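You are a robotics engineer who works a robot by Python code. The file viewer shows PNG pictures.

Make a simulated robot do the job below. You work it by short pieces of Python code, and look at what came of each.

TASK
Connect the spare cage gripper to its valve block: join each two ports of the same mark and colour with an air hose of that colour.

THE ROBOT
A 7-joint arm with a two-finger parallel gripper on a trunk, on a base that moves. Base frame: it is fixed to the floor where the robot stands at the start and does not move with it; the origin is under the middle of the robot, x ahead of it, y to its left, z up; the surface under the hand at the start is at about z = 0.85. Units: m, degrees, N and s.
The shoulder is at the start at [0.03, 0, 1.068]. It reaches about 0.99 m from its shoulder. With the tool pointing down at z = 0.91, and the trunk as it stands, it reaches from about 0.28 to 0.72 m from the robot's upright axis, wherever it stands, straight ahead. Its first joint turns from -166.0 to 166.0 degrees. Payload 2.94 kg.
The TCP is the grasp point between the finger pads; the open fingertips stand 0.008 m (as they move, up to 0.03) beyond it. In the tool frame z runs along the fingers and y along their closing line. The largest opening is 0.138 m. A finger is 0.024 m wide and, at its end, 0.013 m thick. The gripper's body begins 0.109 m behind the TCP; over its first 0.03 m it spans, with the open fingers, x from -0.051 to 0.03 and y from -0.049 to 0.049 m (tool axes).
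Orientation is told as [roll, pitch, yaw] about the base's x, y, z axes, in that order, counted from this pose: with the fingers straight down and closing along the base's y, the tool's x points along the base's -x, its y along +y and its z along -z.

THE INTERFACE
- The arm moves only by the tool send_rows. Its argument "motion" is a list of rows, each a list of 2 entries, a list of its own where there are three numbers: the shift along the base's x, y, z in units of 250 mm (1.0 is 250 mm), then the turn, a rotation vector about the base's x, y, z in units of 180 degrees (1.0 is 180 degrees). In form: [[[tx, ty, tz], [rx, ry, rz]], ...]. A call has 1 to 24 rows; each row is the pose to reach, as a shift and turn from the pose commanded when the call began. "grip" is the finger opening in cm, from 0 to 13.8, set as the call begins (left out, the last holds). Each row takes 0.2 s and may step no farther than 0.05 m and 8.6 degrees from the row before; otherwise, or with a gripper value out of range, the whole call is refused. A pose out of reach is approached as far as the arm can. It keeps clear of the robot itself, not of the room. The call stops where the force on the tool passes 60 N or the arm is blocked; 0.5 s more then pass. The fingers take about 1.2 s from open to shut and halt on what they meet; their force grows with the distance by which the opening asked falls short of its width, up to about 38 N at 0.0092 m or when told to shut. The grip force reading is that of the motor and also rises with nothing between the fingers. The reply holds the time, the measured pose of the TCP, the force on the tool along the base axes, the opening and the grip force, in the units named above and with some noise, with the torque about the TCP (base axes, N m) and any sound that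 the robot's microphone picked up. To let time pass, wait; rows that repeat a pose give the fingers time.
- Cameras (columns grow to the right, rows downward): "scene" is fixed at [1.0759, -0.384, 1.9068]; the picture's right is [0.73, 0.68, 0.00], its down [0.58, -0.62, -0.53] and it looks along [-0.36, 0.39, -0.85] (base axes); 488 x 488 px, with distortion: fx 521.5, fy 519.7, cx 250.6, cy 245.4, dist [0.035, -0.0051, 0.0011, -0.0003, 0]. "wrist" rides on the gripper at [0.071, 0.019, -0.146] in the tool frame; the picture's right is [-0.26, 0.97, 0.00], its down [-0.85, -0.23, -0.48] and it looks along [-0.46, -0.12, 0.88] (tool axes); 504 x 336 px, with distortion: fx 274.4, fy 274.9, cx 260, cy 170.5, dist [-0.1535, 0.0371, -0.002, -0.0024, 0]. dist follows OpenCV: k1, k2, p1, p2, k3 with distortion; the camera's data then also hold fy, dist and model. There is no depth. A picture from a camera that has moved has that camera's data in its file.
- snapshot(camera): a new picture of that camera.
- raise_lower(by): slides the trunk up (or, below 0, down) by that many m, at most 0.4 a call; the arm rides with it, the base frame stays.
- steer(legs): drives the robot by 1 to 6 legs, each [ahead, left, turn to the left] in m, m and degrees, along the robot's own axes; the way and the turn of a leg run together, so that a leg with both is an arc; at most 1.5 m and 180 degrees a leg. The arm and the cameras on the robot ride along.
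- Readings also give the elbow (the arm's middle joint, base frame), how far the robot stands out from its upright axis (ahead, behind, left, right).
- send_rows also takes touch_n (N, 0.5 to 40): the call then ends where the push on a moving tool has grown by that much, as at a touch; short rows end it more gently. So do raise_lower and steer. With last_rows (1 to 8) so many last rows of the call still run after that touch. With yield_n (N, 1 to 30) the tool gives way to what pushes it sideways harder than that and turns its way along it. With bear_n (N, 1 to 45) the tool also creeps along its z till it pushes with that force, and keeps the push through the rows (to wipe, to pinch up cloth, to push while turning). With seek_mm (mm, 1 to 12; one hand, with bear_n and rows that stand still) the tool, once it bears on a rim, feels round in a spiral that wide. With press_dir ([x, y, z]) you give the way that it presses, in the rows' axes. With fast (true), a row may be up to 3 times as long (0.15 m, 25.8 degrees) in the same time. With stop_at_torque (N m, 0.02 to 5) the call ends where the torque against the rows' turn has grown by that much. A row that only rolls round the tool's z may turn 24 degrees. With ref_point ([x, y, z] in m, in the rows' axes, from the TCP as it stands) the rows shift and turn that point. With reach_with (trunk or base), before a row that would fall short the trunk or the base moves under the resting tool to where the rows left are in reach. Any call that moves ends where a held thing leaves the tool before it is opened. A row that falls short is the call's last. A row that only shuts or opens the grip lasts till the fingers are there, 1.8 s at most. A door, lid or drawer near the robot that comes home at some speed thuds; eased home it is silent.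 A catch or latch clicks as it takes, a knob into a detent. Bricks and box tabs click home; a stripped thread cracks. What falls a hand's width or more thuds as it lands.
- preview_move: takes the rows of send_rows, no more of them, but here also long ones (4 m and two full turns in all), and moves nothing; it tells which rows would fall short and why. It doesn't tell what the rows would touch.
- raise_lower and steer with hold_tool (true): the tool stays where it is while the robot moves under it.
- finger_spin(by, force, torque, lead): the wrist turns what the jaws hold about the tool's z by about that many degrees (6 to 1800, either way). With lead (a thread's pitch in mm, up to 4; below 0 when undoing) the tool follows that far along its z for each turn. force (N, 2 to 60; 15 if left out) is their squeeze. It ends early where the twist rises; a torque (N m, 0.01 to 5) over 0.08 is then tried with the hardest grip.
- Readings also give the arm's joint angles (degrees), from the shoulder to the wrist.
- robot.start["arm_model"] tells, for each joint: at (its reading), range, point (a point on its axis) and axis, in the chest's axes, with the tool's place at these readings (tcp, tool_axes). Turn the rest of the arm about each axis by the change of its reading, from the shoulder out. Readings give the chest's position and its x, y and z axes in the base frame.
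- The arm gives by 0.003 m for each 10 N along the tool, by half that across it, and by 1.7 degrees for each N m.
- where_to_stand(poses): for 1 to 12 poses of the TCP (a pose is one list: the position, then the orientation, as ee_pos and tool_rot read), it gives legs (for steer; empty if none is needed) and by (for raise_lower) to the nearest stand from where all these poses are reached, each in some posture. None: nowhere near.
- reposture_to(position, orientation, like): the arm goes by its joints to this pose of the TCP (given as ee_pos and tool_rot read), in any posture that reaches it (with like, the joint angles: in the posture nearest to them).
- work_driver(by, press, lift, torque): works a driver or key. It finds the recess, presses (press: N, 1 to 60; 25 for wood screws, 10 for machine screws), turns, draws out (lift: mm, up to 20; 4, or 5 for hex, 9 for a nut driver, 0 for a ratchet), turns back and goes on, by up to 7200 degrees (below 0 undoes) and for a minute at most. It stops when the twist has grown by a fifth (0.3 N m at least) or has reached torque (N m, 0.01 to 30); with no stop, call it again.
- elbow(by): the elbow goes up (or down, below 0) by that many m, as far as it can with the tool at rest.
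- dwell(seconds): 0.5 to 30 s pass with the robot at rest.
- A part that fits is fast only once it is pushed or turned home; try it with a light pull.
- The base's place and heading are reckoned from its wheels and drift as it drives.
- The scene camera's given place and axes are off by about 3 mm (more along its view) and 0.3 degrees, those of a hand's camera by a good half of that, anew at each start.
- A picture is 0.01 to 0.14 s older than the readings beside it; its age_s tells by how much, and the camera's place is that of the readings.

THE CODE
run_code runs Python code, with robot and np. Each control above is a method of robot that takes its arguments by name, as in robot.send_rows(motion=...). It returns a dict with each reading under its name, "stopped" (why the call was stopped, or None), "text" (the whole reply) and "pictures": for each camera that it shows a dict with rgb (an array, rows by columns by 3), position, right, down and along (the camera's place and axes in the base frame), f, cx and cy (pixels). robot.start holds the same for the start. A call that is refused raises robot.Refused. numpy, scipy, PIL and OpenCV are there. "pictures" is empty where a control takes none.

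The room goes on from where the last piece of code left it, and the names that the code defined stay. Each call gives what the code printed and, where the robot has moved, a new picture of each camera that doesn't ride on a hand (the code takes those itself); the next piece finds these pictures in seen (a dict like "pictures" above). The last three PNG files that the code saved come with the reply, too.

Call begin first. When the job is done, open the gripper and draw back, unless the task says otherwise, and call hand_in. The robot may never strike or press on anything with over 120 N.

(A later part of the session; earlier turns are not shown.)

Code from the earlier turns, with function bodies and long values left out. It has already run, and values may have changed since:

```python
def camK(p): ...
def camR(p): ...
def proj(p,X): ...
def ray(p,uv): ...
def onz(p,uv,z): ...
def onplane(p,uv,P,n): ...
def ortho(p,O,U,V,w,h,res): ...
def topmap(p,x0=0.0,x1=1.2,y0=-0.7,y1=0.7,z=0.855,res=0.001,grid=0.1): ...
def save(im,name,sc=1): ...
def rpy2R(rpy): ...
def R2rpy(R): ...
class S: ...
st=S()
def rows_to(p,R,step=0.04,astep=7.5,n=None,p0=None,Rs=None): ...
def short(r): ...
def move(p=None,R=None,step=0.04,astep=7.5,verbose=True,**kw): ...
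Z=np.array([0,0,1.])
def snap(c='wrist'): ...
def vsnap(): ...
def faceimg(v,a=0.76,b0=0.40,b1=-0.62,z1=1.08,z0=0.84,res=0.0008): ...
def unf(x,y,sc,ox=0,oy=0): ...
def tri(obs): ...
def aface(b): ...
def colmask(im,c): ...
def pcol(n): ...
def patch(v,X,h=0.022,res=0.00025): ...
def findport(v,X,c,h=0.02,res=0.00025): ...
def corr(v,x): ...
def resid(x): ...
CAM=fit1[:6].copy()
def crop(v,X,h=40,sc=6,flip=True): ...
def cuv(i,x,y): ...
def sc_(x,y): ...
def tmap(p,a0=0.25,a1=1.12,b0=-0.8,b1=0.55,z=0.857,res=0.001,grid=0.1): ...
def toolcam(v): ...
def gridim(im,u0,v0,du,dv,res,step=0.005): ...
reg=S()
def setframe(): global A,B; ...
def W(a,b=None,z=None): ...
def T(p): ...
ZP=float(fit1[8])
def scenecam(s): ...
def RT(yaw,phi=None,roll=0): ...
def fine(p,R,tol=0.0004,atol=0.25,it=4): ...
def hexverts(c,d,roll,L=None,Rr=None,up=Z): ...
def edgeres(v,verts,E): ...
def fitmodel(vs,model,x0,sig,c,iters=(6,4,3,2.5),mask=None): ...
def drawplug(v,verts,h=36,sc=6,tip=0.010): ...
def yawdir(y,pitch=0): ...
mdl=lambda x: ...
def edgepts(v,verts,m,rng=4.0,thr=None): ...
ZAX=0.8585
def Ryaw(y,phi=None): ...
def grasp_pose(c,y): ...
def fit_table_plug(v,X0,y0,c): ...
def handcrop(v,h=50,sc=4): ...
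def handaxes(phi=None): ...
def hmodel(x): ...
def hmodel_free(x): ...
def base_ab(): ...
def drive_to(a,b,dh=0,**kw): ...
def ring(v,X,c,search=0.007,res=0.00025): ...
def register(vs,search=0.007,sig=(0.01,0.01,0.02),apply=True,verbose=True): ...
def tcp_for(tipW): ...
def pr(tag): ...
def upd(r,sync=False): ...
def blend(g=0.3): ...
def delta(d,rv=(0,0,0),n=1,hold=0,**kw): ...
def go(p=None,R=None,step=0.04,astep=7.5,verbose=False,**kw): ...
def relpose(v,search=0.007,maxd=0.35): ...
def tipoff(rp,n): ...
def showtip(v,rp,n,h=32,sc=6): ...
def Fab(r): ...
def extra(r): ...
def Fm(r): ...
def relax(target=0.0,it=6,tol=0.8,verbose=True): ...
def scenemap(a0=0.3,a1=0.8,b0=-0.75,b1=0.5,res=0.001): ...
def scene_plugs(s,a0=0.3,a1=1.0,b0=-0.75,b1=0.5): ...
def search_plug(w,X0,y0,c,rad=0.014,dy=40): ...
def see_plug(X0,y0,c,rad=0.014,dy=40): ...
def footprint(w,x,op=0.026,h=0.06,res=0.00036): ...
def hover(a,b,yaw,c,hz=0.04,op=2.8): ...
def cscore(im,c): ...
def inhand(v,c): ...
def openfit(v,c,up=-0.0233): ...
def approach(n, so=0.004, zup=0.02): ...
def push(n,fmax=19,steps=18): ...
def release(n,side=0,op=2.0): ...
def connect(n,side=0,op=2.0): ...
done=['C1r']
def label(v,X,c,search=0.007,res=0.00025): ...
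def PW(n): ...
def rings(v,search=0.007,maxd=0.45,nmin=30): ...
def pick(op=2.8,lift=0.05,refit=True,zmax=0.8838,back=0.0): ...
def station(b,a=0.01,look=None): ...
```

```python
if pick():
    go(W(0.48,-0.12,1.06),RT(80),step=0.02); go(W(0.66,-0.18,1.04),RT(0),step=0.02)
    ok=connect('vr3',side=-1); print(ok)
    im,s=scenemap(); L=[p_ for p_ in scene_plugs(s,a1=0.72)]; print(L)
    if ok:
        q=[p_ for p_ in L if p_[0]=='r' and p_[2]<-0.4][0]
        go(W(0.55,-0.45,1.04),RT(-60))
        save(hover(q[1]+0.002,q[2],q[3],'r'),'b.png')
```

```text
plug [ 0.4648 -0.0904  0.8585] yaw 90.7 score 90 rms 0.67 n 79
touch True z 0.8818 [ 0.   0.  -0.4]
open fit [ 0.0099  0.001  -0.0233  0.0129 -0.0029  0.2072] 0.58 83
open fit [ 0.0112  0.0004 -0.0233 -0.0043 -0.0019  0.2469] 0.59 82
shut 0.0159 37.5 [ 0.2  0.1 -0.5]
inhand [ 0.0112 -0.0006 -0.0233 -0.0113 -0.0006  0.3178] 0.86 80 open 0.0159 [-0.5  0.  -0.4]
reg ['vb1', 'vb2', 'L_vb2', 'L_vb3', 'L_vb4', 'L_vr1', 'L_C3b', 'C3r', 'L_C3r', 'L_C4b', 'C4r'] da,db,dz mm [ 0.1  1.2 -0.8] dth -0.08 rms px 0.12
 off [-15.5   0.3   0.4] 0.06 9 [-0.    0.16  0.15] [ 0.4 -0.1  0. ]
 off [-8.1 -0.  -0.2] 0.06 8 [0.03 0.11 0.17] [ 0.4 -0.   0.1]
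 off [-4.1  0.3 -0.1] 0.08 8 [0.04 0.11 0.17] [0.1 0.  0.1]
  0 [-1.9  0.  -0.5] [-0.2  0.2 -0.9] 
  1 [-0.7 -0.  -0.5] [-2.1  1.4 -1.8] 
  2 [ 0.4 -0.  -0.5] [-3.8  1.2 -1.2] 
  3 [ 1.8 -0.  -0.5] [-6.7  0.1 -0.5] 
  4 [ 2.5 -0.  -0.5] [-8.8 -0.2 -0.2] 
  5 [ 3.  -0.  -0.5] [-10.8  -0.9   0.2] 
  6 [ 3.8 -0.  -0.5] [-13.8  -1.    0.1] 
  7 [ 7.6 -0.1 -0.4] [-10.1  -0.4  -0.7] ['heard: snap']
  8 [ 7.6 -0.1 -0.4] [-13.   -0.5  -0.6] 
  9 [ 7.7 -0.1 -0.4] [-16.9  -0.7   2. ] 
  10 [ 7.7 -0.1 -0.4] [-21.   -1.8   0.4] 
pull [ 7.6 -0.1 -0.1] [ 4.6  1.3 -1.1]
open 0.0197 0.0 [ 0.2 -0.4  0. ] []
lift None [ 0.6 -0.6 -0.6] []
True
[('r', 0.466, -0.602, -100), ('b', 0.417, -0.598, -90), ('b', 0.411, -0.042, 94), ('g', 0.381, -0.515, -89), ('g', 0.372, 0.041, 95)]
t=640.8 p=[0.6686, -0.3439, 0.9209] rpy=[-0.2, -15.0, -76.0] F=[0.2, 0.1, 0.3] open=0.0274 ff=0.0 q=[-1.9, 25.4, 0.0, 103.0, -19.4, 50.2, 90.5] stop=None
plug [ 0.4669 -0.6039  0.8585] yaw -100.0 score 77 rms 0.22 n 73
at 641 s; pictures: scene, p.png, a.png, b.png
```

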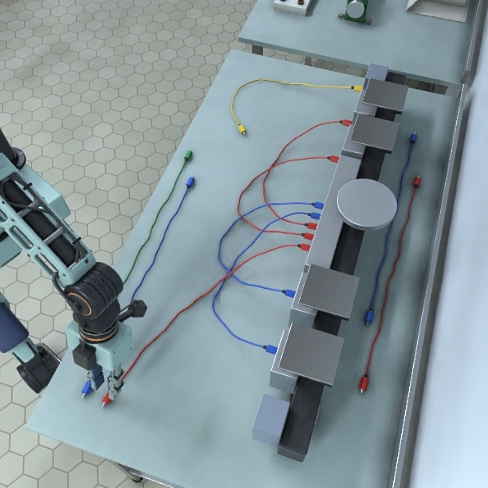

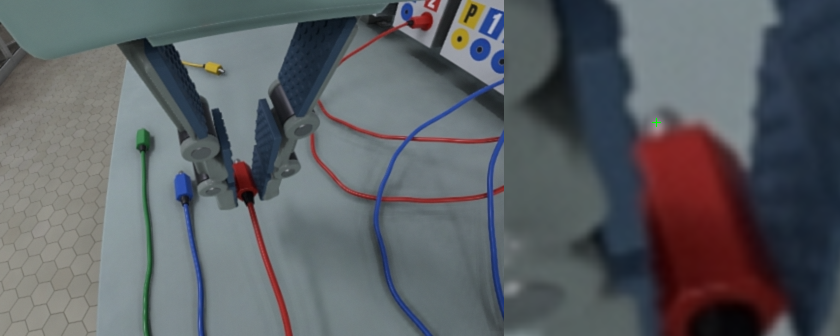

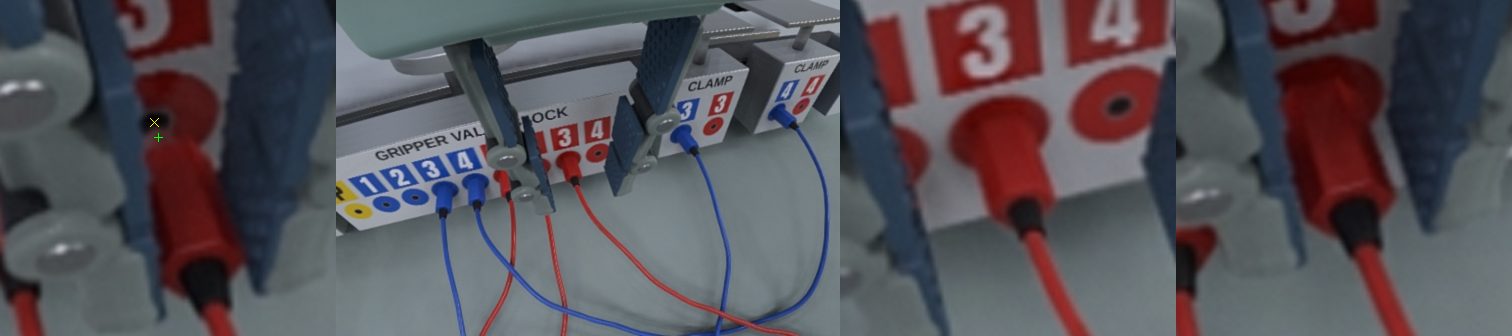

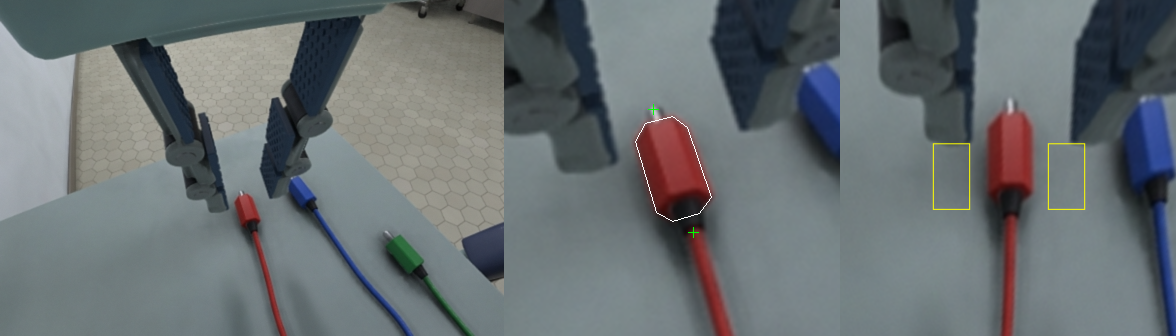

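```python
if pick():
    go(W(0.49,-0.48,1.02),RT(-65),step=0.02); go(W(0.57,-0.37,1.02),RT(-15),step=0.02); go(W(0.665,-0.34,1.0),RT(0),step=0.02)
    ok=connect('C3r',side=-0.5); print(ok)
    if ok:
        station(-0.02)
        go(W(0.45,-0.03,1.02),RT(85))
        save(hover(0.413,-0.042,93,'b'),'p.png')
```

```text
plug [ 0.4676 -0.6037  0.8585] yaw -100.2 score 69 rms 0.22 n 80
touch True z 0.8825 [ 0.6 -0.1  0.6]
open fit [ 0.0091  0.0002 -0.0233 -0.0057 -0.0036 -0.0007] 0.26 86
open fit [ 0.0111 -0.0004 -0.0233 -0.0053 -0.0038 -0.012 ] 0.25 85
shut 0.0164 37.9 [-0.4 -0.1  0.4]
inhand [ 0.011  -0.0008 -0.0233 -0.0301 -0.0047 -0.3255] 0.83 80 open 0.0164 [-0.   0.2  0. ]
reg ['L_vr3', 'vr4', 'L_vr4', 'vR', 'L_vR', 'C4r', 'L_C4r', 'Rv', 'L_Rv'] da,db,dz mm [-0.9 -1.6  0.4] dth 0.06 rms px 0.1
 off [-17.3  -2.   -1.1] 0.04 9 [-0.09  0.29  0.31] [ 0.2 -0.3 -0.4]
 off [-8.7  0.8 -0.6] 0.04 9 [-0.11  0.29  0.3 ] [0.4 0.1 0.1]
 off [-3.7 -0.3  0.1] 0.05 8 [-0.1   0.25  0.31] [ 0.   0.  -0.2]
  0 [-1.4 -0.7  0.1] [-0.2 -0.3 -0.2] 
  1 [-0.  -0.3  0.4] [-2.4 -1.2 -0.2] 
  2 [ 1.4 -0.3  0.4] [-4.9 -0.9 -0.2] 
  3 [ 2.3 -0.3  0.4] [-6.6 -0.8  0.2] 
  4 [ 2.9 -0.4  0.4] [-8.7 -1.6  0.7] 
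  5 [ 3.9 -0.4  0.4] [-12.3  -0.8   0.9] 
  6 [ 6.6 -0.4  0.4] [-9.8  0.  -0. ] 
  7 [ 8.3 -0.4  0.3] [-10.9  -0.5   0.2] ['heard: snap']
  8 [ 8.3 -0.3  0.3] [-13.   -0.6   1.2] 
  9 [ 8.3 -0.4  0.2] [-17.6  -0.3   1. ] 
  10 [ 8.4 -0.3 -0.1] [-22.1  -0.2   0.9] 
pull [ 8.3 -0.4  0.1] [ 3.8  0.8 -0.9]
open 0.0198 0.2 [0.1 0.2 0.5] []
lift None [-0.7  0.3  0.8] []
True
base (array([ 0.01  , -0.0185]), 0.2) stop None
reg ['C1b', 'L_C1r', 'C2b', 'L_C2b', 'L_C2r', 'vb1', 'vb2', 'L_vb2', 'L_vb3', 'L_vb4', 'vr4', 'L_vr4', 'vR', 'L_vR'] da,db,dz mm [ 0.5  1.8 -0.1] dth -0.07 rms px 0.09
t=694.8 p=[0.3977, 0.124, 0.9205] rpy=[-0.1, -15.2, 116.9] F=[-0.7, -0.2, 0.2] open=0.0277 ff=0.1 q=[27.8, 17.7, 43.3, 121.5, 3.7, 48.8, -104.9] stop=None
plug [ 0.4138 -0.0433  0.8585] yaw 90.3 score 70 rms 0.23 n 74
at 695 s; pictures: scene, a.png, p.png
```

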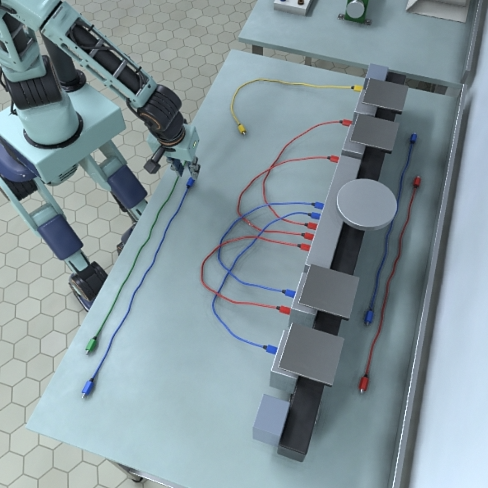

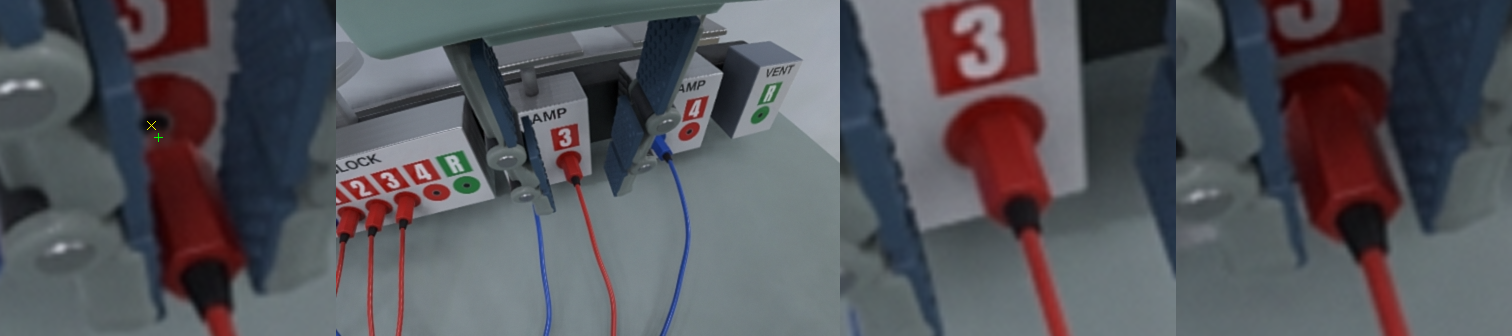

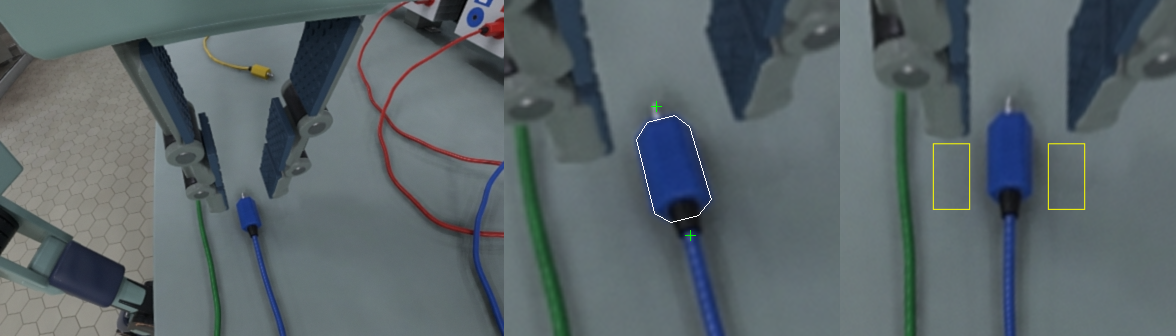

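```python
if pick():
    go(W(0.425,0.05,1.0),RT(90),step=0.02); go(W(0.43,0.20,1.10),RT(85),step=0.02,verbose=True)
    go(W(0.56,0.15,1.08),RT(40),step=0.02); go(W(0.665,0.13,1.02),RT(0),step=0.02,verbose=True)
    ok=connect('C2b',side=0.5); print(ok)
    im,s=scenemap(); L=[p_ for p_ in scene_plugs(s,a1=0.72)]; print(L); save(im,'p.png')
```

```text
plug [ 0.4134 -0.0437  0.8585] yaw 90.1 score 68 rms 0.23 n 78
touch True z 0.8820 [0.5 1.  1. ]
open fit [ 0.0119  0.0007 -0.0233  0.0065 -0.0008 -0.0389] 0.32 85
open fit [ 0.0106  0.0002 -0.0233  0.006  -0.0006 -0.0322] 0.41 84
shut 0.0161 37.6 [-0.  -0.3  0.5]
inhand [ 0.0105 -0.0003 -0.0233  0.0043 -0.0023  0.0096] 0.82 69 open 0.0161 [-0.2 -0.3 -0.3]
t=708.7 p=[0.311, 0.3613, 1.0991] rpy=[0.1, -15.3, 109.0] F=[-0.2, 0.1, -0.4] open=0.0161 ff=37.3 q=[2.3, 9.5, 54.7, 98.9, 5.4, 67.2, -59.1] stop=None
t=712.7 p=[0.5533, 0.3929, 1.0206] rpy=[0.1, -15.1, 23.7] F=[0.5, -0.3, -1.0] open=0.0161 ff=37.9 q=[-26.2, 36.3, 23.2, 70.5, -20.9, 62.5, 27.6] stop=None
reg ['C1b', 'L_C1b', 'L_C1r', 'vP', 'L_vP', 'vb1', 'L_vb1', 'vb2', 'L_vb2', 'L_vb3', 'L_vb4', 'L_vr1', 'L_vr2'] da,db,dz mm [-0.2 -0.5  0.6] dth 0.02 rms px 0.05
 off [-14.7  -0.9  -1.1] 0.05 12 [0.3  0.18 0.2 ] [ 0.1  0.  -0.1]
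 off [-7.8  0.1  0.4] 0.05 11 [0.35 0.12 0.22] [-0.2  0.1 -0.2]
 off [-4.5 -0.2 -0.1] 0.05 11 [0.31 0.12 0.2 ] [ 0.3 -0.4 -0.2]
  0 [-2.2 -0.5 -0.2] [ 0.2  0.1 -0.1] 
  1 [-0.7 -0.3  0.1] [-2.2 -0.7  0. ] 
  2 [ 0.4 -0.2  0.1] [-4.3 -1.7  0.6] 
  3 [ 1.5 -0.3  0.1] [-6.1 -1.6  0.3] 
  4 [ 2.4 -0.3  0.1] [-9.1 -0.8  1. ] 
  5 [ 3.  -0.3  0.1] [-11.6  -1.    1.2] 
  6 [ 5.6 -0.2  0.1] [-10.1  -1.1   1. ] 
  7 [ 7.6 -0.2  0.1] [-10.8  -0.4   0.2] ['heard: snap']
  8 [ 7.6 -0.2  0.1] [-14.4  -1.1   1. ] 
  9 [ 7.6 -0.3  0. ] [-17.4  -1.    1.5] 
  10 [ 7.6 -0.2 -0.1] [-21.4  -1.2   0.6] 
pull [ 7.5 -0.2  0.1] [ 3.7  1.7 -0.7]
open 0.0198 0.3 [-0.   0.1 -0.3] []
lift None [-0.6  0.7  0.6] []
True
[('b', 0.417, -0.261, -101), ('g', 0.381, -0.516, -93), ('g', 0.371, 0.04, 95), ('y', 0.474, 0.176, -52)]
at 744 s; pictures: scene, a.png, p.png
```

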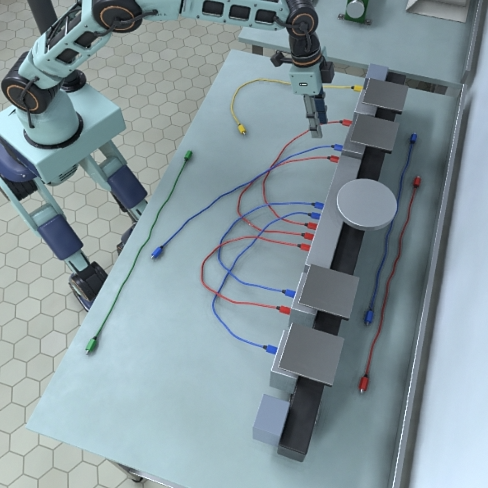

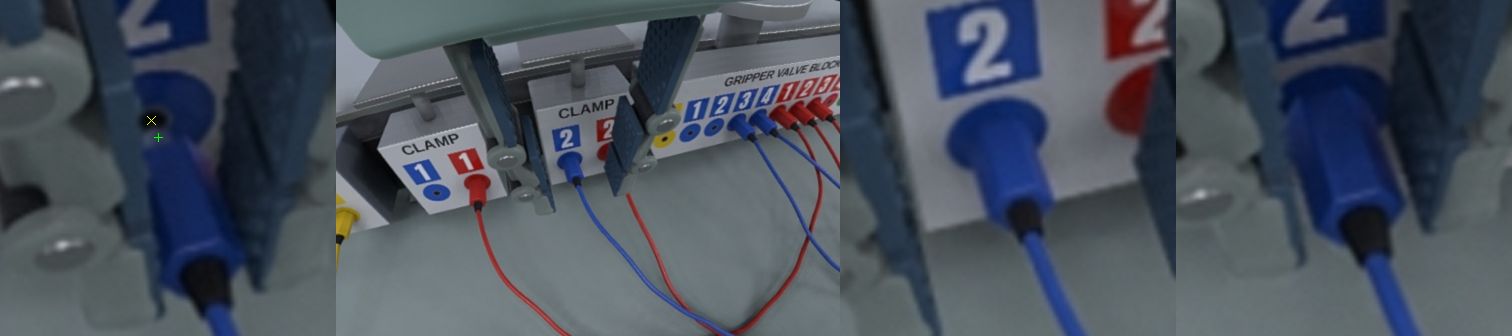

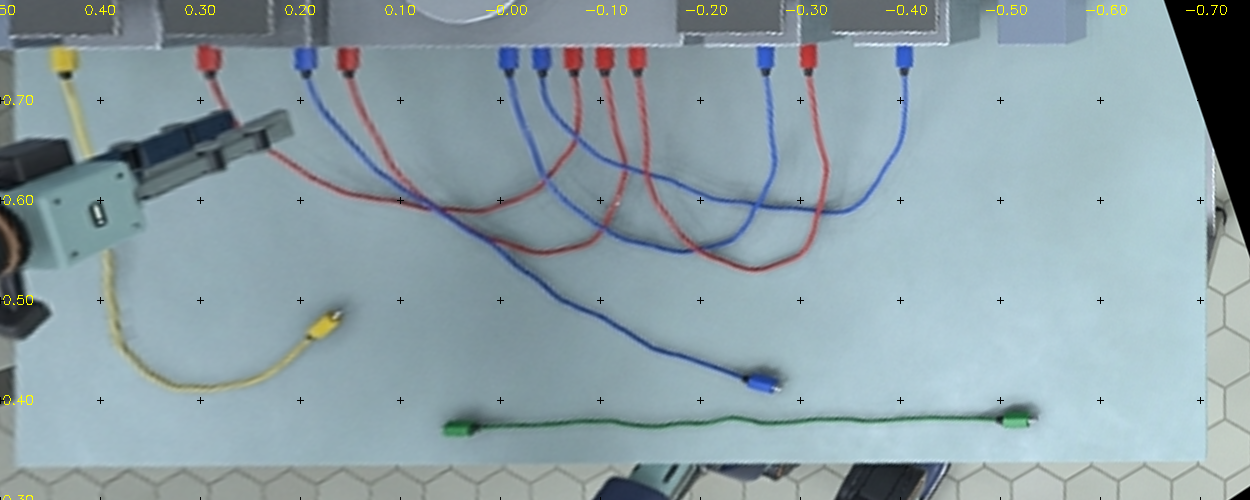

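```python
go(W(0.52,-0.05,1.04),RT(-50))
save(hover(0.419,-0.262,-103,'b',op=2.5),'a.png')
```

```text
t=748.6 p=[0.486, -0.0547, 0.9224] rpy=[-0.3, -15.0, -79.0] F=[-0.5, 0.3, 0.7] open=0.0249 ff=0.1 q=[-6.5, 18.3, -3.9, 114.0, -18.6, 47.4, 94.5] stop=None
plug [ 0.4197 -0.2628  0.8585] yaw -105.0 score 61 rms 0.26 n 74
at 749 s; pictures: scene, a.png
```

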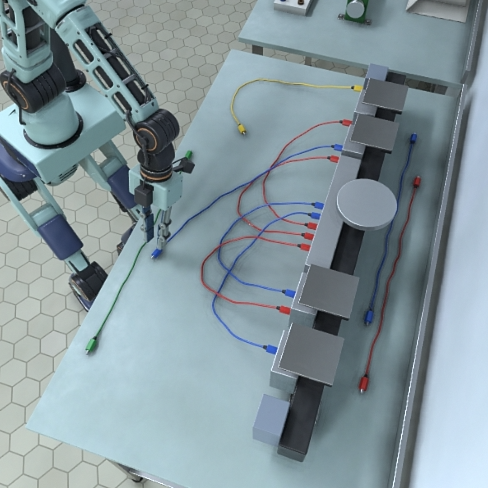

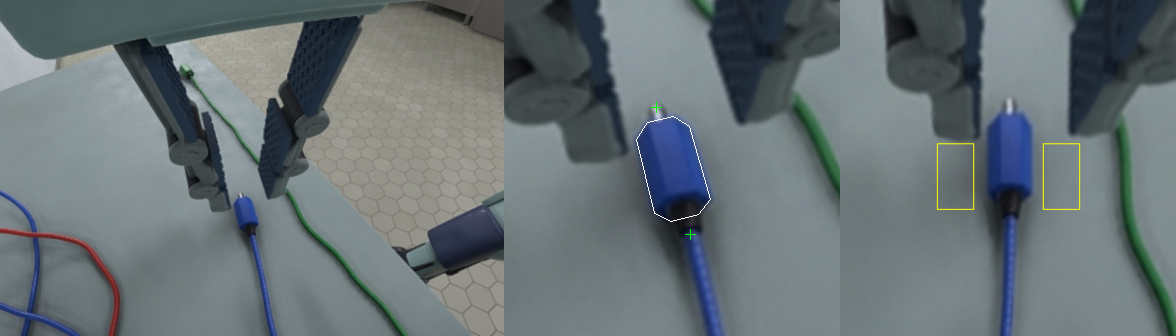

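```python
if pick(op=2.5):
    go(W(0.47,-0.16,1.02),RT(-65),step=0.02); go(W(0.57,-0.06,1.02),RT(-15),step=0.02); go(W(0.665,-0.03,1.0),RT(0),step=0.02)
    ok=connect('vb2',side=1); print(ok,done)
```

```text
plug [ 0.4198 -0.2625  0.8585] yaw -104.8 score 56 rms 0.24 n 80
touch True z 0.8813 [-0.7 -1.2  0.7]
open fit [ 0.0101 -0.0006 -0.0233 -0.0012 -0.0017 -0.0285] 0.26 86
shut 0.0157 37.7 [0.2 0.7 0.9]
inhand [ 0.0098 -0.0008 -0.0233 -0.0578 -0.0044 -0.0056] 0.79 62 open 0.0157 [ 0.1  0.4 -0.4]
reg ['L_C2b', 'L_C2r', 'vP', 'L_vP', 'L_vr2', 'L_vr3', 'vr4', 'L_vr4', 'vR', 'L_vR', 'L_C3b'] da,db,dz mm [0.2 1.1 0.3] dth 0.15 rms px 0.08
 off [-14.3   0.7   0.4] 0.05 11 [0.1  0.1  0.12] [-0.2 -0.1 -0.3]
 off [-8.7 -0.6 -0.7] 0.06 10 [0.11 0.06 0.11] [ 0.  -0.2 -0.1]
 off [-3.4  0.5  0.2] 0.05 10 [0.06 0.18 0.12] [-0.4 -0.4 -0.1]
  0 [-2.1 -0.2  0.1] [ 0.  -0.  -0.1] 
  1 [-0.8 -0.2  0.4] [-1.9 -1.3  0. ] 
  2 [ 0.5 -0.2  0.4] [-4.4 -0.9  0.4] 
  3 [ 1.6 -0.2  0.4] [-6.2 -1.   0.2] 
  4 [ 2.3 -0.2  0.4] [-8.7 -0.4  0.4] 
  5 [ 3.  -0.2  0.4] [-10.7  -0.5   0.9] 
  6 [ 5.7 -0.2  0.3] [-9.6  0.2  1.9] 
  7 [ 7.6 -0.2  0.3] [-10.4  -0.7   0.4] ['heard: snap']
  8 [ 7.7 -0.2  0.3] [-14.3  -1.4   0.8] 
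  9 [ 7.7 -0.2  0.3] [-17.1  -0.6   0.9] 
  10 [ 7.7 -0.3 -0.1] [-21.9  -0.2   1.4] 
pull [ 7.6 -0.3  0.2] [ 4.6  0.4 -1.1]
open 0.0197 0.0 [ 0.2  0.1 -0.2] []
lift None [-0.9  0.1 -0.3] []
True ['C1r', 'vr1', 'C2r', 'vr2', 'C4b', 'vb4', 'Pa', 'vb3', 'C3b', 'vr3', 'C3r', 'C2b', 'vb2']
at 793 s; pictures: scene, p.png, a.png
```

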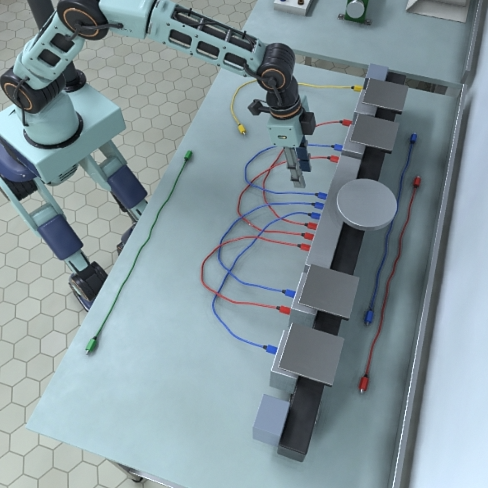

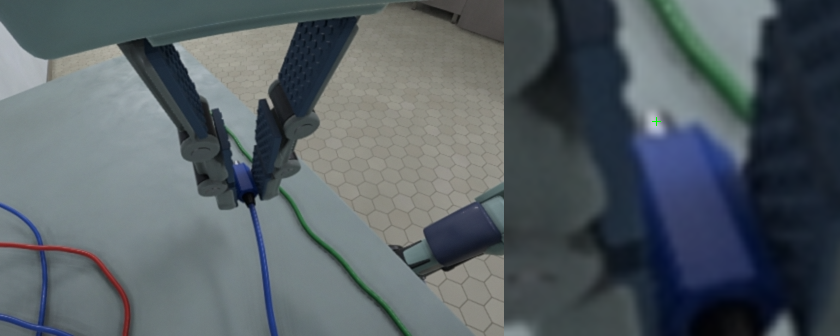

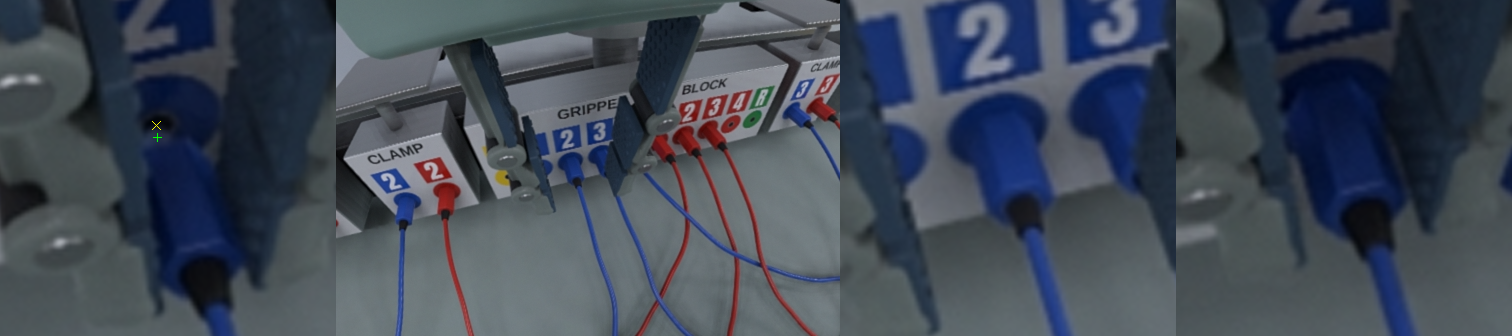

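```python
go(W(0.58,-0.02,1.10),RT(0))
drive_to(0.0,-0.55)
v=vsnap(); register([v],search=0.011)
fl=[]
go(W(0.50,-0.80,1.25),RT(-50,10),grip=13.8,verbose=True); fl.append(vsnap())
go(W(0.25,-0.98,1.25),RT(-100,10),verbose=True); fl.append(vsnap())
save(np.hstack([f_['rgb'][::-1,::-1] for f_ in fl]),'a.png',1.3)
save(np.hstack([tmap(f_,-0.5,1.3,-1.9,-0.3,0.0,0.003,0.2) for f_ in fl]),'b.png')
```

```text
base (array([ 0.0011, -0.5468]), 0.5) stop None
reg ['L_C4b', 'Rv'] da,db,dz mm [-0.9  1.1 -0. ] dth -0.17 rms px 0.02
t=801.5 p=[0.7819, -0.5206, 1.2513] rpy=[0.2, -10.1, -26.1] F=[0.3, 0.6, 0.4] open=0.1378 ff=0.0 q=[3.3, 19.9, 3.5, 54.4, -5.5, 96.5, 25.3] stop=None
t=804.1 p=[0.623, -0.7873, 1.2509] rpy=[0.1, -9.8, -75.9] F=[0.2, -0.6, -0.4] open=0.1378 ff=0.0 q=[23.6, 10.7, -14.6, 67.6, -3.4, 94.2, 37.9] stop=None
at 805 s; pictures: scene, a.png, b.png
```

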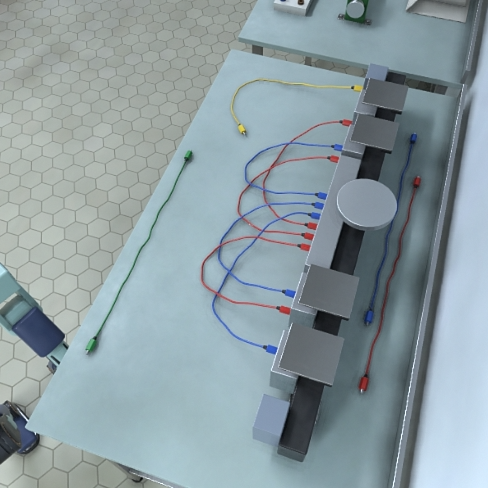

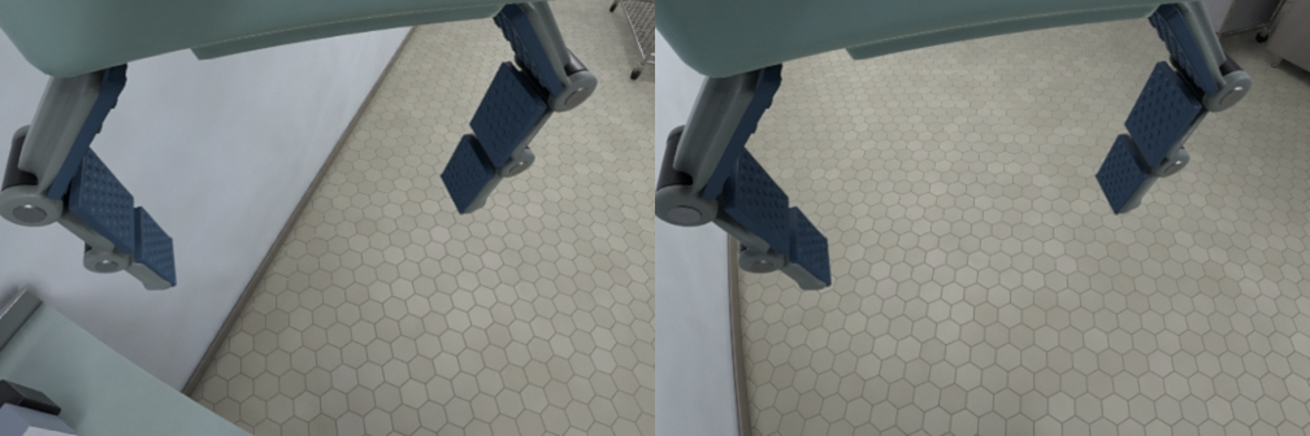

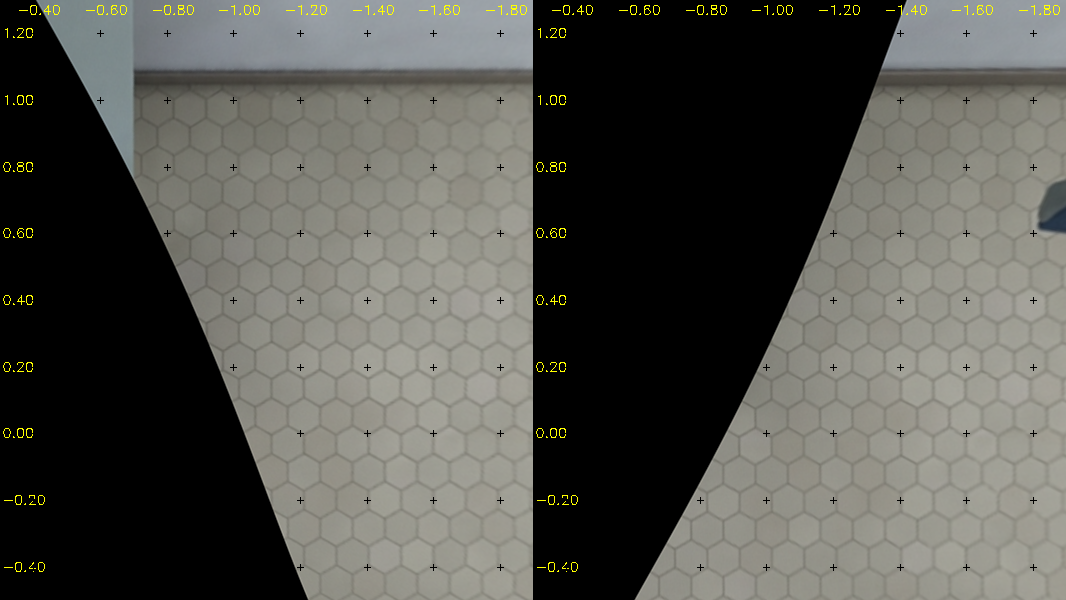

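```python
print('castor',T(onz(s,(135,478),0.04)),T(onz(s,(135,478),0.1)))
x_,y_,h=st.r['robot x, y, heading']
go(np.array([x_+0.45,y_,1.25]),rpy2R([0,-15,h]),grip=2.8,verbose=True)
drive_to(-0.02,-1.10)
h=st.r['robot x, y, heading'][2]
drive_to(-0.02,-1.10,np.degrees(reg.th)+90-h)
drive_to(0.45,-1.10)
print(st.r['text'])
go(W(0.55,-0.55,1.05),RT(20),verbose=True)
v=vsnap(); save(v['rgb'][::-1,::-1].copy(),'a.png',1.5)
```

```text
castor [[ 0.3869 -0.6681  0.04  ]] [[ 0.4011 -0.6721  0.1   ]]
t=807.9 p=[0.6722, -0.4955, 1.2503] rpy=[-0.1, -15.1, 0.3] F=[-0.5, 0.0, 0.6] open=0.0282 ff=0.1 q=[-18.5, -4.7, -17.2, 85.8, -1.8, 83.6, 1.1] stop=None
base (array([-0.0133, -1.0961]), 0.3) stop None
base (array([-0.0177, -1.1086]), 113.1) stop None
base (array([ 0.4467, -1.0987]), 113.3) stop None
time: 822.4
ee_pos: [0.6794, -0.4008, 1.2496]
tool_rot: [-0.3, -15.1, 113.4]
force: [-0.6, 0.1, 0.6]
torque: [0.01, -0.03, -0.03]
opening: 0.0282
finger_force: 0.0
joint angles: [-18.5, -4.7, -17.1, 85.7, -1.9, 83.7, 1.1]
elbow: [0.8475, -0.7785, 1.4238]
trunk travel left (down, up): [-0.284, 0.17]
robot x, y, heading: [0.8523, -0.8167, 113.3]
stands out: [0.467, 0.283, 0.283, 0.283]
chest position: [0.8524, -0.8132, 1.0629]
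chest axes: [[-0.3937, 0.9192, 0.0], [-0.9192, -0.3937, -0.0002], [-0.0002, 0.0, 1.0]]
t=824.9 p=[0.7259, -0.2728, 1.0501] rpy=[0.3, -15.0, 43.4] F=[0.1, 0.0, -0.3] open=0.0282 ff=0.0 q=[-13.9, 20.2, -22.5, 89.7, -6.2, 64.6, 65.2] stop=None
at 825 s; pictures: scene, a.png
```

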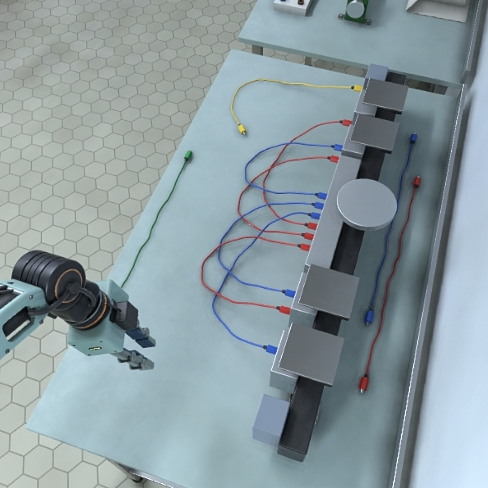

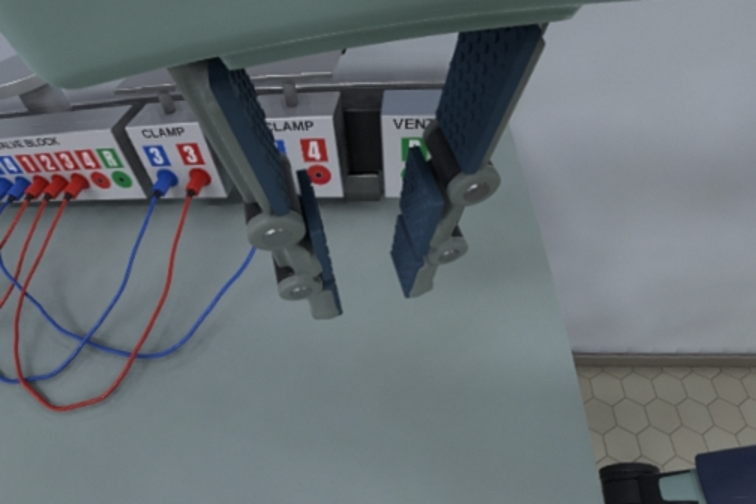

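```python
def reg_hint(v,hints):
    w=corr(v,CAM); P=np.array([onz(w,uv,ZP)[0] for uv in hints.values()]); Q=np.array([PW(n) for n in hints])
    d=(P-Q).mean(0); print('hint shift',(T(P)-T(Q)).round(4)); reg.O=reg.O+np.r_[d[:2],0]
reg_hint(v,{'C4r':unf(318,174,1.5),'vR':unf(122,179,1.5)})
go(W(0.62,-0.50,1.0),RT(15),grip=9); v2=vsnap()
register([v,v2]); register([v,v2],sig=(0.003,0.003,0.01))
print(base_ab())
w=corr(v,CAM); print('table end',T(onz(w,[unf(560,300,1.5),unf(590,450,1.5)],0.852)),'wall foot',T(onz(w,[unf(650,366,1.5)],0.0)))
```

```text
hint shift [[ 0.0024 -0.0044 -0.    ]
 [ 0.0029 -0.0063 -0.    ]]
reg ['C4r', 'L_C4r', 'vr4', 'L_vr4', 'vR', 'L_vR', 'L_C4b', 'C4r', 'L_C4r', 'Rv', 'L_Rv'] da,db,dz mm [-0.5  1.1  0.4] dth -0.2 rms px 0.14
reg ['C4r', 'L_C4r', 'vr4', 'L_vr4', 'vR', 'L_vR', 'L_C4b', 'C4r', 'L_C4r', 'Rv', 'L_Rv'] da,db,dz mm [-0.   0.   0.4] dth 0.0 rms px 0.14
(array([ 0.4472, -1.0956]), 113.3)
table end [[ 0.6728 -0.7038  0.852 ]
 [ 0.5364 -0.6997  0.852 ]] wall foot [[ 1.0422 -1.3134 -0.    ]]
at 827 s; pictures: scene
```

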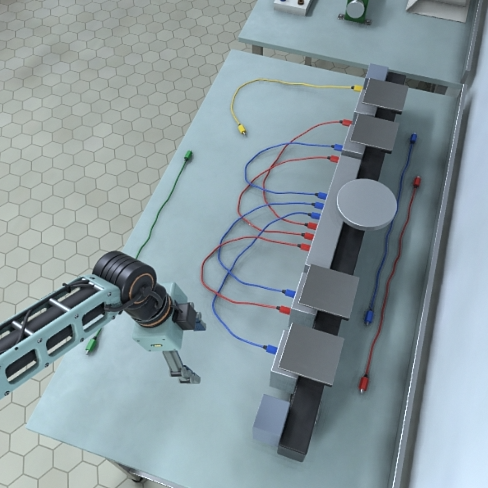

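```python
go(W(0.55,-0.60,1.17),RT(90,20),grip=2.8,verbose=True)
drive_to(0.705,-1.03)
print(T(st.mp),T(st.r['elbow']),st.r['stands out'])
go(W(0.93,-0.46,1.13),RT(90,20),step=0.02,verbose=True); print(T(st.r['elbow']))
v=vsnap(); save(v['rgb'][::-1,::-1].copy(),'a.png',2)
w=corr(v,CAM)
```

```text
t=829.6 p=[0.7477, -0.3214, 1.171] rpy=[-0.2, -20.1, 114.0] F=[-0.1, 0.4, -0.5] open=0.0277 ff=0.1 q=[0.9, -0.4, -13.7, 95.6, 5.4, 65.4, -16.7] stop=None
base (array([ 0.706 , -1.0292]), 113.3) stop None
[ 0.8057 -0.5346  1.171 ] [ 0.7155 -0.968   1.4244] [0.516, 0.283, 0.283, 0.283]
t=834.5 p=[1.0407, -0.0406, 1.1304] rpy=[-0.1, -19.8, 113.5] F=[0.3, -1.8, 0.0] open=0.0277 ff=0.0 q=[13.0, 19.3, -18.1, 78.1, 17.1, 66.7, -34.3] stop=None
[ 0.7518 -0.8523  1.3939]
at 835 s; pictures: scene, a.png
```

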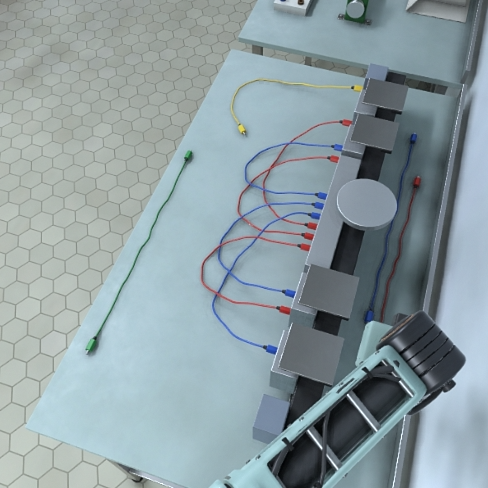

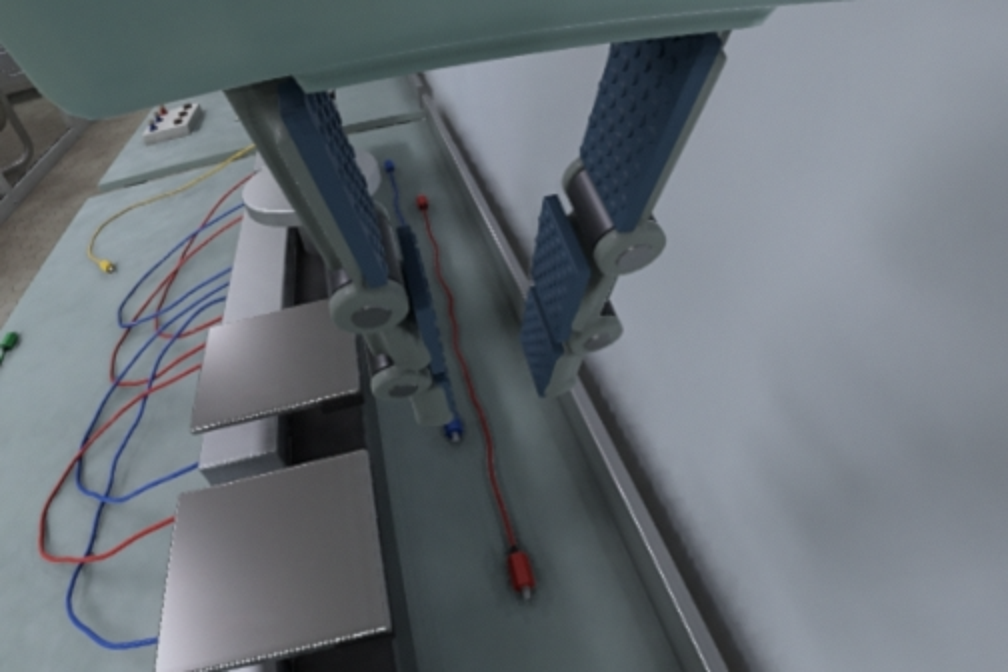

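```python
print('plate back',T(onz(w,[unf(368,451,2),unf(391,629,2),unf(360,392,2)],1.026)))
print('plate front',T(onz(w,[unf(180,493,2),unf(192,430,2)],1.026)))
print('plugs',T(onz(w,[unf(521,572,2),unf(454,428,2)],ZAX)))
print('upstand foot',T(onz(w,[unf(680,660,2),unf(600,480,2)],0.852)))
sN=scenecam(snap('scene')); wc=st.mp-st.mR[:,2]*0.272; print('wrist',T(wc),proj(sN,wc))
print(T(onz(sN,[(467,360),(452,388),(425,312),(385,340)],wc[2])))
save(crop(sN,wc,80,4,flip=False)[0],'a.png')
```

```text
plate back [[ 0.8744 -0.4088  1.026 ]
 [ 0.8739 -0.4962  1.026 ]
 [ 0.8738 -0.3683  1.026 ]]
plate front [[ 0.7776 -0.407   1.026 ]
 [ 0.7786 -0.3665  1.026 ]]
plugs [[ 0.9426 -0.4171  0.8585]
 [ 0.924  -0.2755  0.8585]]
upstand foot [[ 1.0241 -0.504   0.852 ]
 [ 1.0265 -0.3598  0.852 ]]
wrist [ 0.9303 -0.5544  1.3859] [[420.3468 354.7631]]
[[ 0.9762 -0.5445  1.3859]
 [ 0.9653 -0.5788  1.3859]
 [ 0.9276 -0.5043  1.3859]
 [ 0.8928 -0.5502  1.3859]]
at 835 s; pictures: a.png
```

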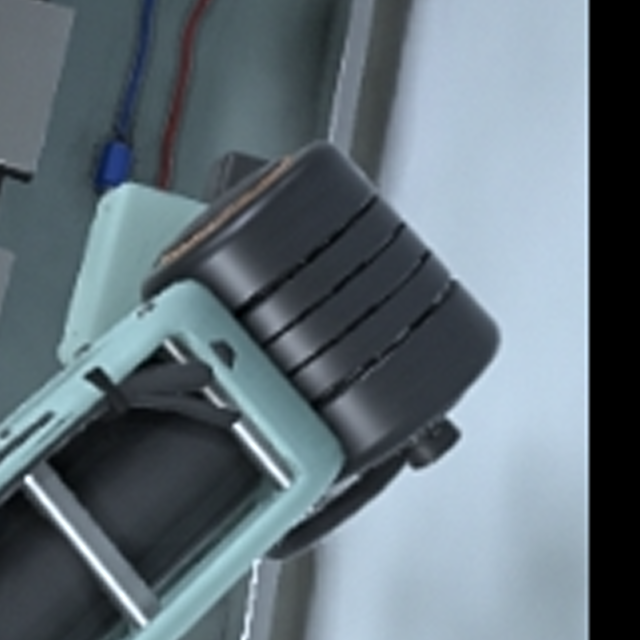

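```python
def guarded(p,R=None,step=0.005,tn=5.0):
    r=go(p,R,step=step,astep=2,touch_n=tn); 
    if r['stopped']: print('TOUCHED',short(r))
    return r['stopped'] is None
def back_pose(c,y,phi,roll):
    R_=rpy2R([roll,-phi,np.degrees(y)]); d=yawdir(y)
    tipc=np.array([c[0],c[1],0])+d*0.002
    p_=tipc-R_[:,2]*0.0267; low=max(-(R_@np.array([0.012,sy*0.027,0.0267]))[2] for sy in (1,-1))
    p_[2]=0.852+low+0.001
    return p_,R_
p_,R_=back_pose(W(0.9426,-0.4171,ZAX),reg.th+np.radians(87),20,4); print(T(p_),T(R_[:,2]+reg.O))
go(np.r_[p_[:2],1.10],R_,step=0.02,verbose=True)
if guarded(p_+Z*0.04):
    print(short(st.r),T(st.r['elbow']))
    x,v,w,im=see_plug(W(0.9426,-0.4171,ZAX),reg.th+np.radians(-93),'r',dy=16)
    save(np.hstack([v['rgb'][::-1,::-1],im]),'a.png')
```

```text
[ 0.9441 -0.4243  0.8839] [-0.0518  0.3444 -0.9374]
t=836.0 p=[1.0389, -0.0019, 1.1008] rpy=[4.0, -20.2, 110.6] F=[-0.2, 0.1, -0.2] open=0.0277 ff=0.1 q=[16.2, 27.1, -16.8, 71.9, 22.2, 67.0, -34.5] stop=None
t=844.1 p=[1.0384, -0.0015, 0.9233] rpy=[3.9, -20.1, 110.5] F=[-1.1, 0.8, 0.4] open=0.0277 ff=0.0 q=[18.8, 34.7, -11.7, 89.2, 27.9, 43.0, -44.1] stop=None [ 0.7887 -0.7819  1.3407]
plug [ 0.9424 -0.4135  0.8585] yaw -92.7 score 80 rms 0.39 n 80
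at 845 s; pictures: scene, a.png
```

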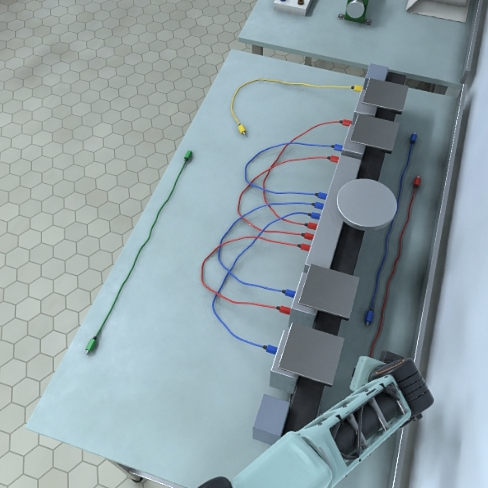

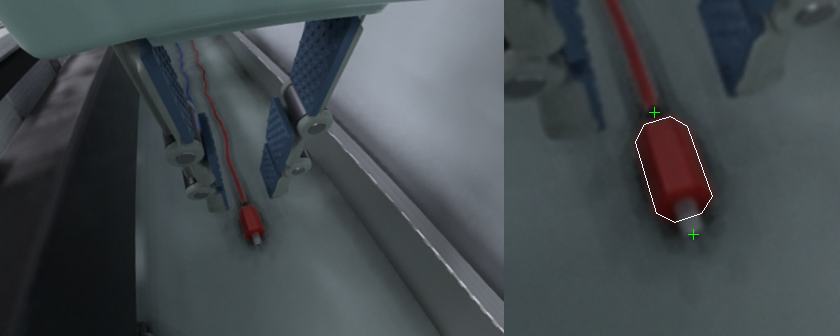

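```python
def back_pick(x,phi,roll):
    p_,R_=back_pose(x[:3],x[3]+np.pi,phi,roll)
    if not guarded(p_+Z*0.004,R_): return False
    pc=st.p.copy(); r=delta(-Z*0.012,n=15,touch_n=3.0); print('touch',r['stopped'] is not None,'z %.4f (planned %.4f)'%(st.mp[2],p_[2]-0.001))
    if not r['stopped'] or st.mp[2]>p_[2]+0.003: return False
    st.p[:2]=pc[:2]
    delta(Z*0.0007); r=delta([0,0,0],grip=0); print('shut',r['opening'],r['finger_force'],Fab(r).round(1))
    return guarded(st.p+Z*0.04,tn=6)
if back_pick(x,20,4):
    v=vsnap(); print(st.r['opening']); save(np.hstack([v['rgb'][::-1,::-1],crop(toolcam(v),[-0.003,0,0.025],42,4)[0]]),'a.png')
```

```text
touch True z 0.8831 (planned 0.8829)
shut 0.0162 37.7 [0.5 0.7 0.1]
0.0162
at 853 s; pictures: scene, a.png
```

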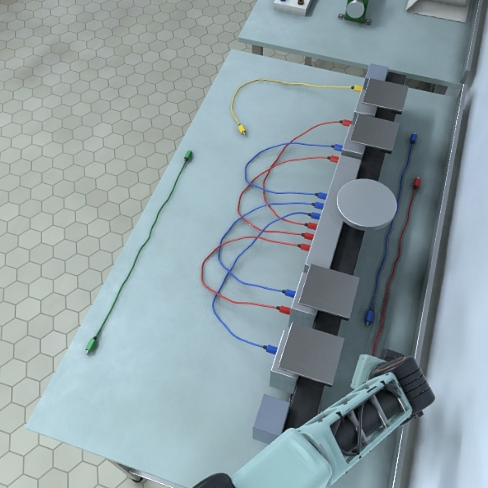

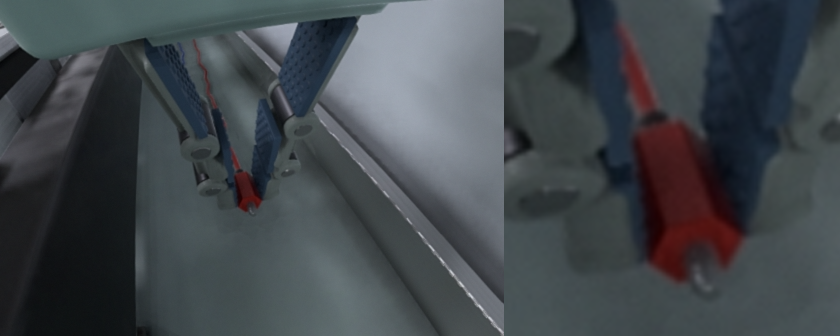

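```python
go(W(0.948,-0.425,1.10),step=0.015,verbose=True)
go(W(0.95,-0.425,1.25),RT(90,25),step=0.015,verbose=True); print(T(st.r['elbow']))
r=upd(robot.raise_lower(by=0.16),True); print(short(r),r['trunk travel left (down, up)'])
print(robot.preview_move(motion=rows_to(W(0.945,-0.46,1.66),RT(90,50),n=8))['text'])
```

```text
t=855.7 p=[1.0404, -0.002, 1.1011] rpy=[3.9, -20.2, 111.1] F=[-0.2, -0.8, 0.3] open=0.0162 ff=37.8 q=[17.2, 27.2, -15.8, 71.4, 21.8, 67.4, -35.0] stop=None
t=858.1 p=[1.0441, 0.0007, 1.2489] rpy=[0.3, -24.6, 113.8] F=[0.5, -1.0, 0.1] open=0.0162 ff=37.7 q=[19.5, 27.5, -15.8, 47.2, 20.6, 85.0, -30.8] stop=None
[ 0.7796 -0.8166  1.3665]
t=860.6 p=[1.0428, 0.0005, 1.4094] rpy=[0.3, -24.6, 113.8] F=[-0.4, 0.7, -0.4] open=0.0162 ff=37.5 q=[18.5, 27.6, -17.6, 47.4, 21.7, 85.0, -31.3] stop=None [-0.444, 0.01]
would fall short: row 7, 8 (row 7: the arm is stretched; short by 0.033 m and 3.0 degrees; no clear posture reaches the last pose from here; it does with the base 0.141 m ahead and -0.141 to the left; it does with the tool turned by [28.0, 12.0, 0.0] degrees about the base axes; with reach_with the robot looks for a place from which the rows are in reach)
at 861 s; pictures: scene
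```

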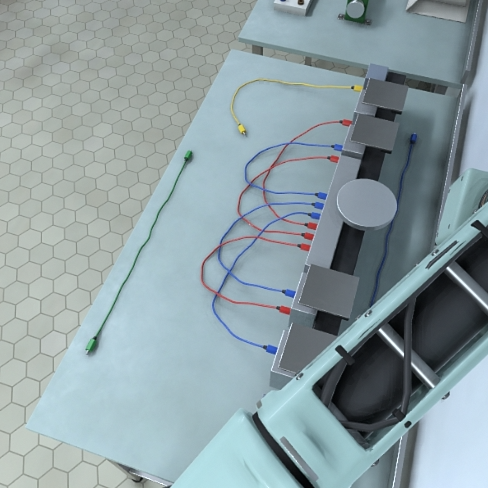

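```python
go(W(0.948,-0.47,1.51),RT(90,45),step=0.01,verbose=True); print(T(st.r['elbow']))
upd(robot.dwell(seconds=2.0)); print(Fm(st.r))
v=vsnap(); sA=snap('scene')
save(np.hstack([v['rgb'][::-1,::-1],sA['rgb'][150:486]]),'a.png')
```

```text
t=866.1 p=[1.0605, -0.0432, 1.5103] rpy=[-0.1, -45.0, 113.5] F=[-0.5, 0.2, -0.4] open=0.0162 ff=37.8 q=[21.5, 8.5, -16.7, 66.2, 30.0, 69.6, -39.0] stop=None
[ 0.7465 -0.9241  1.5747]
[ 0.1362 -0.038  -0.42  ]
at 869 s; pictures: scene, a.png
```

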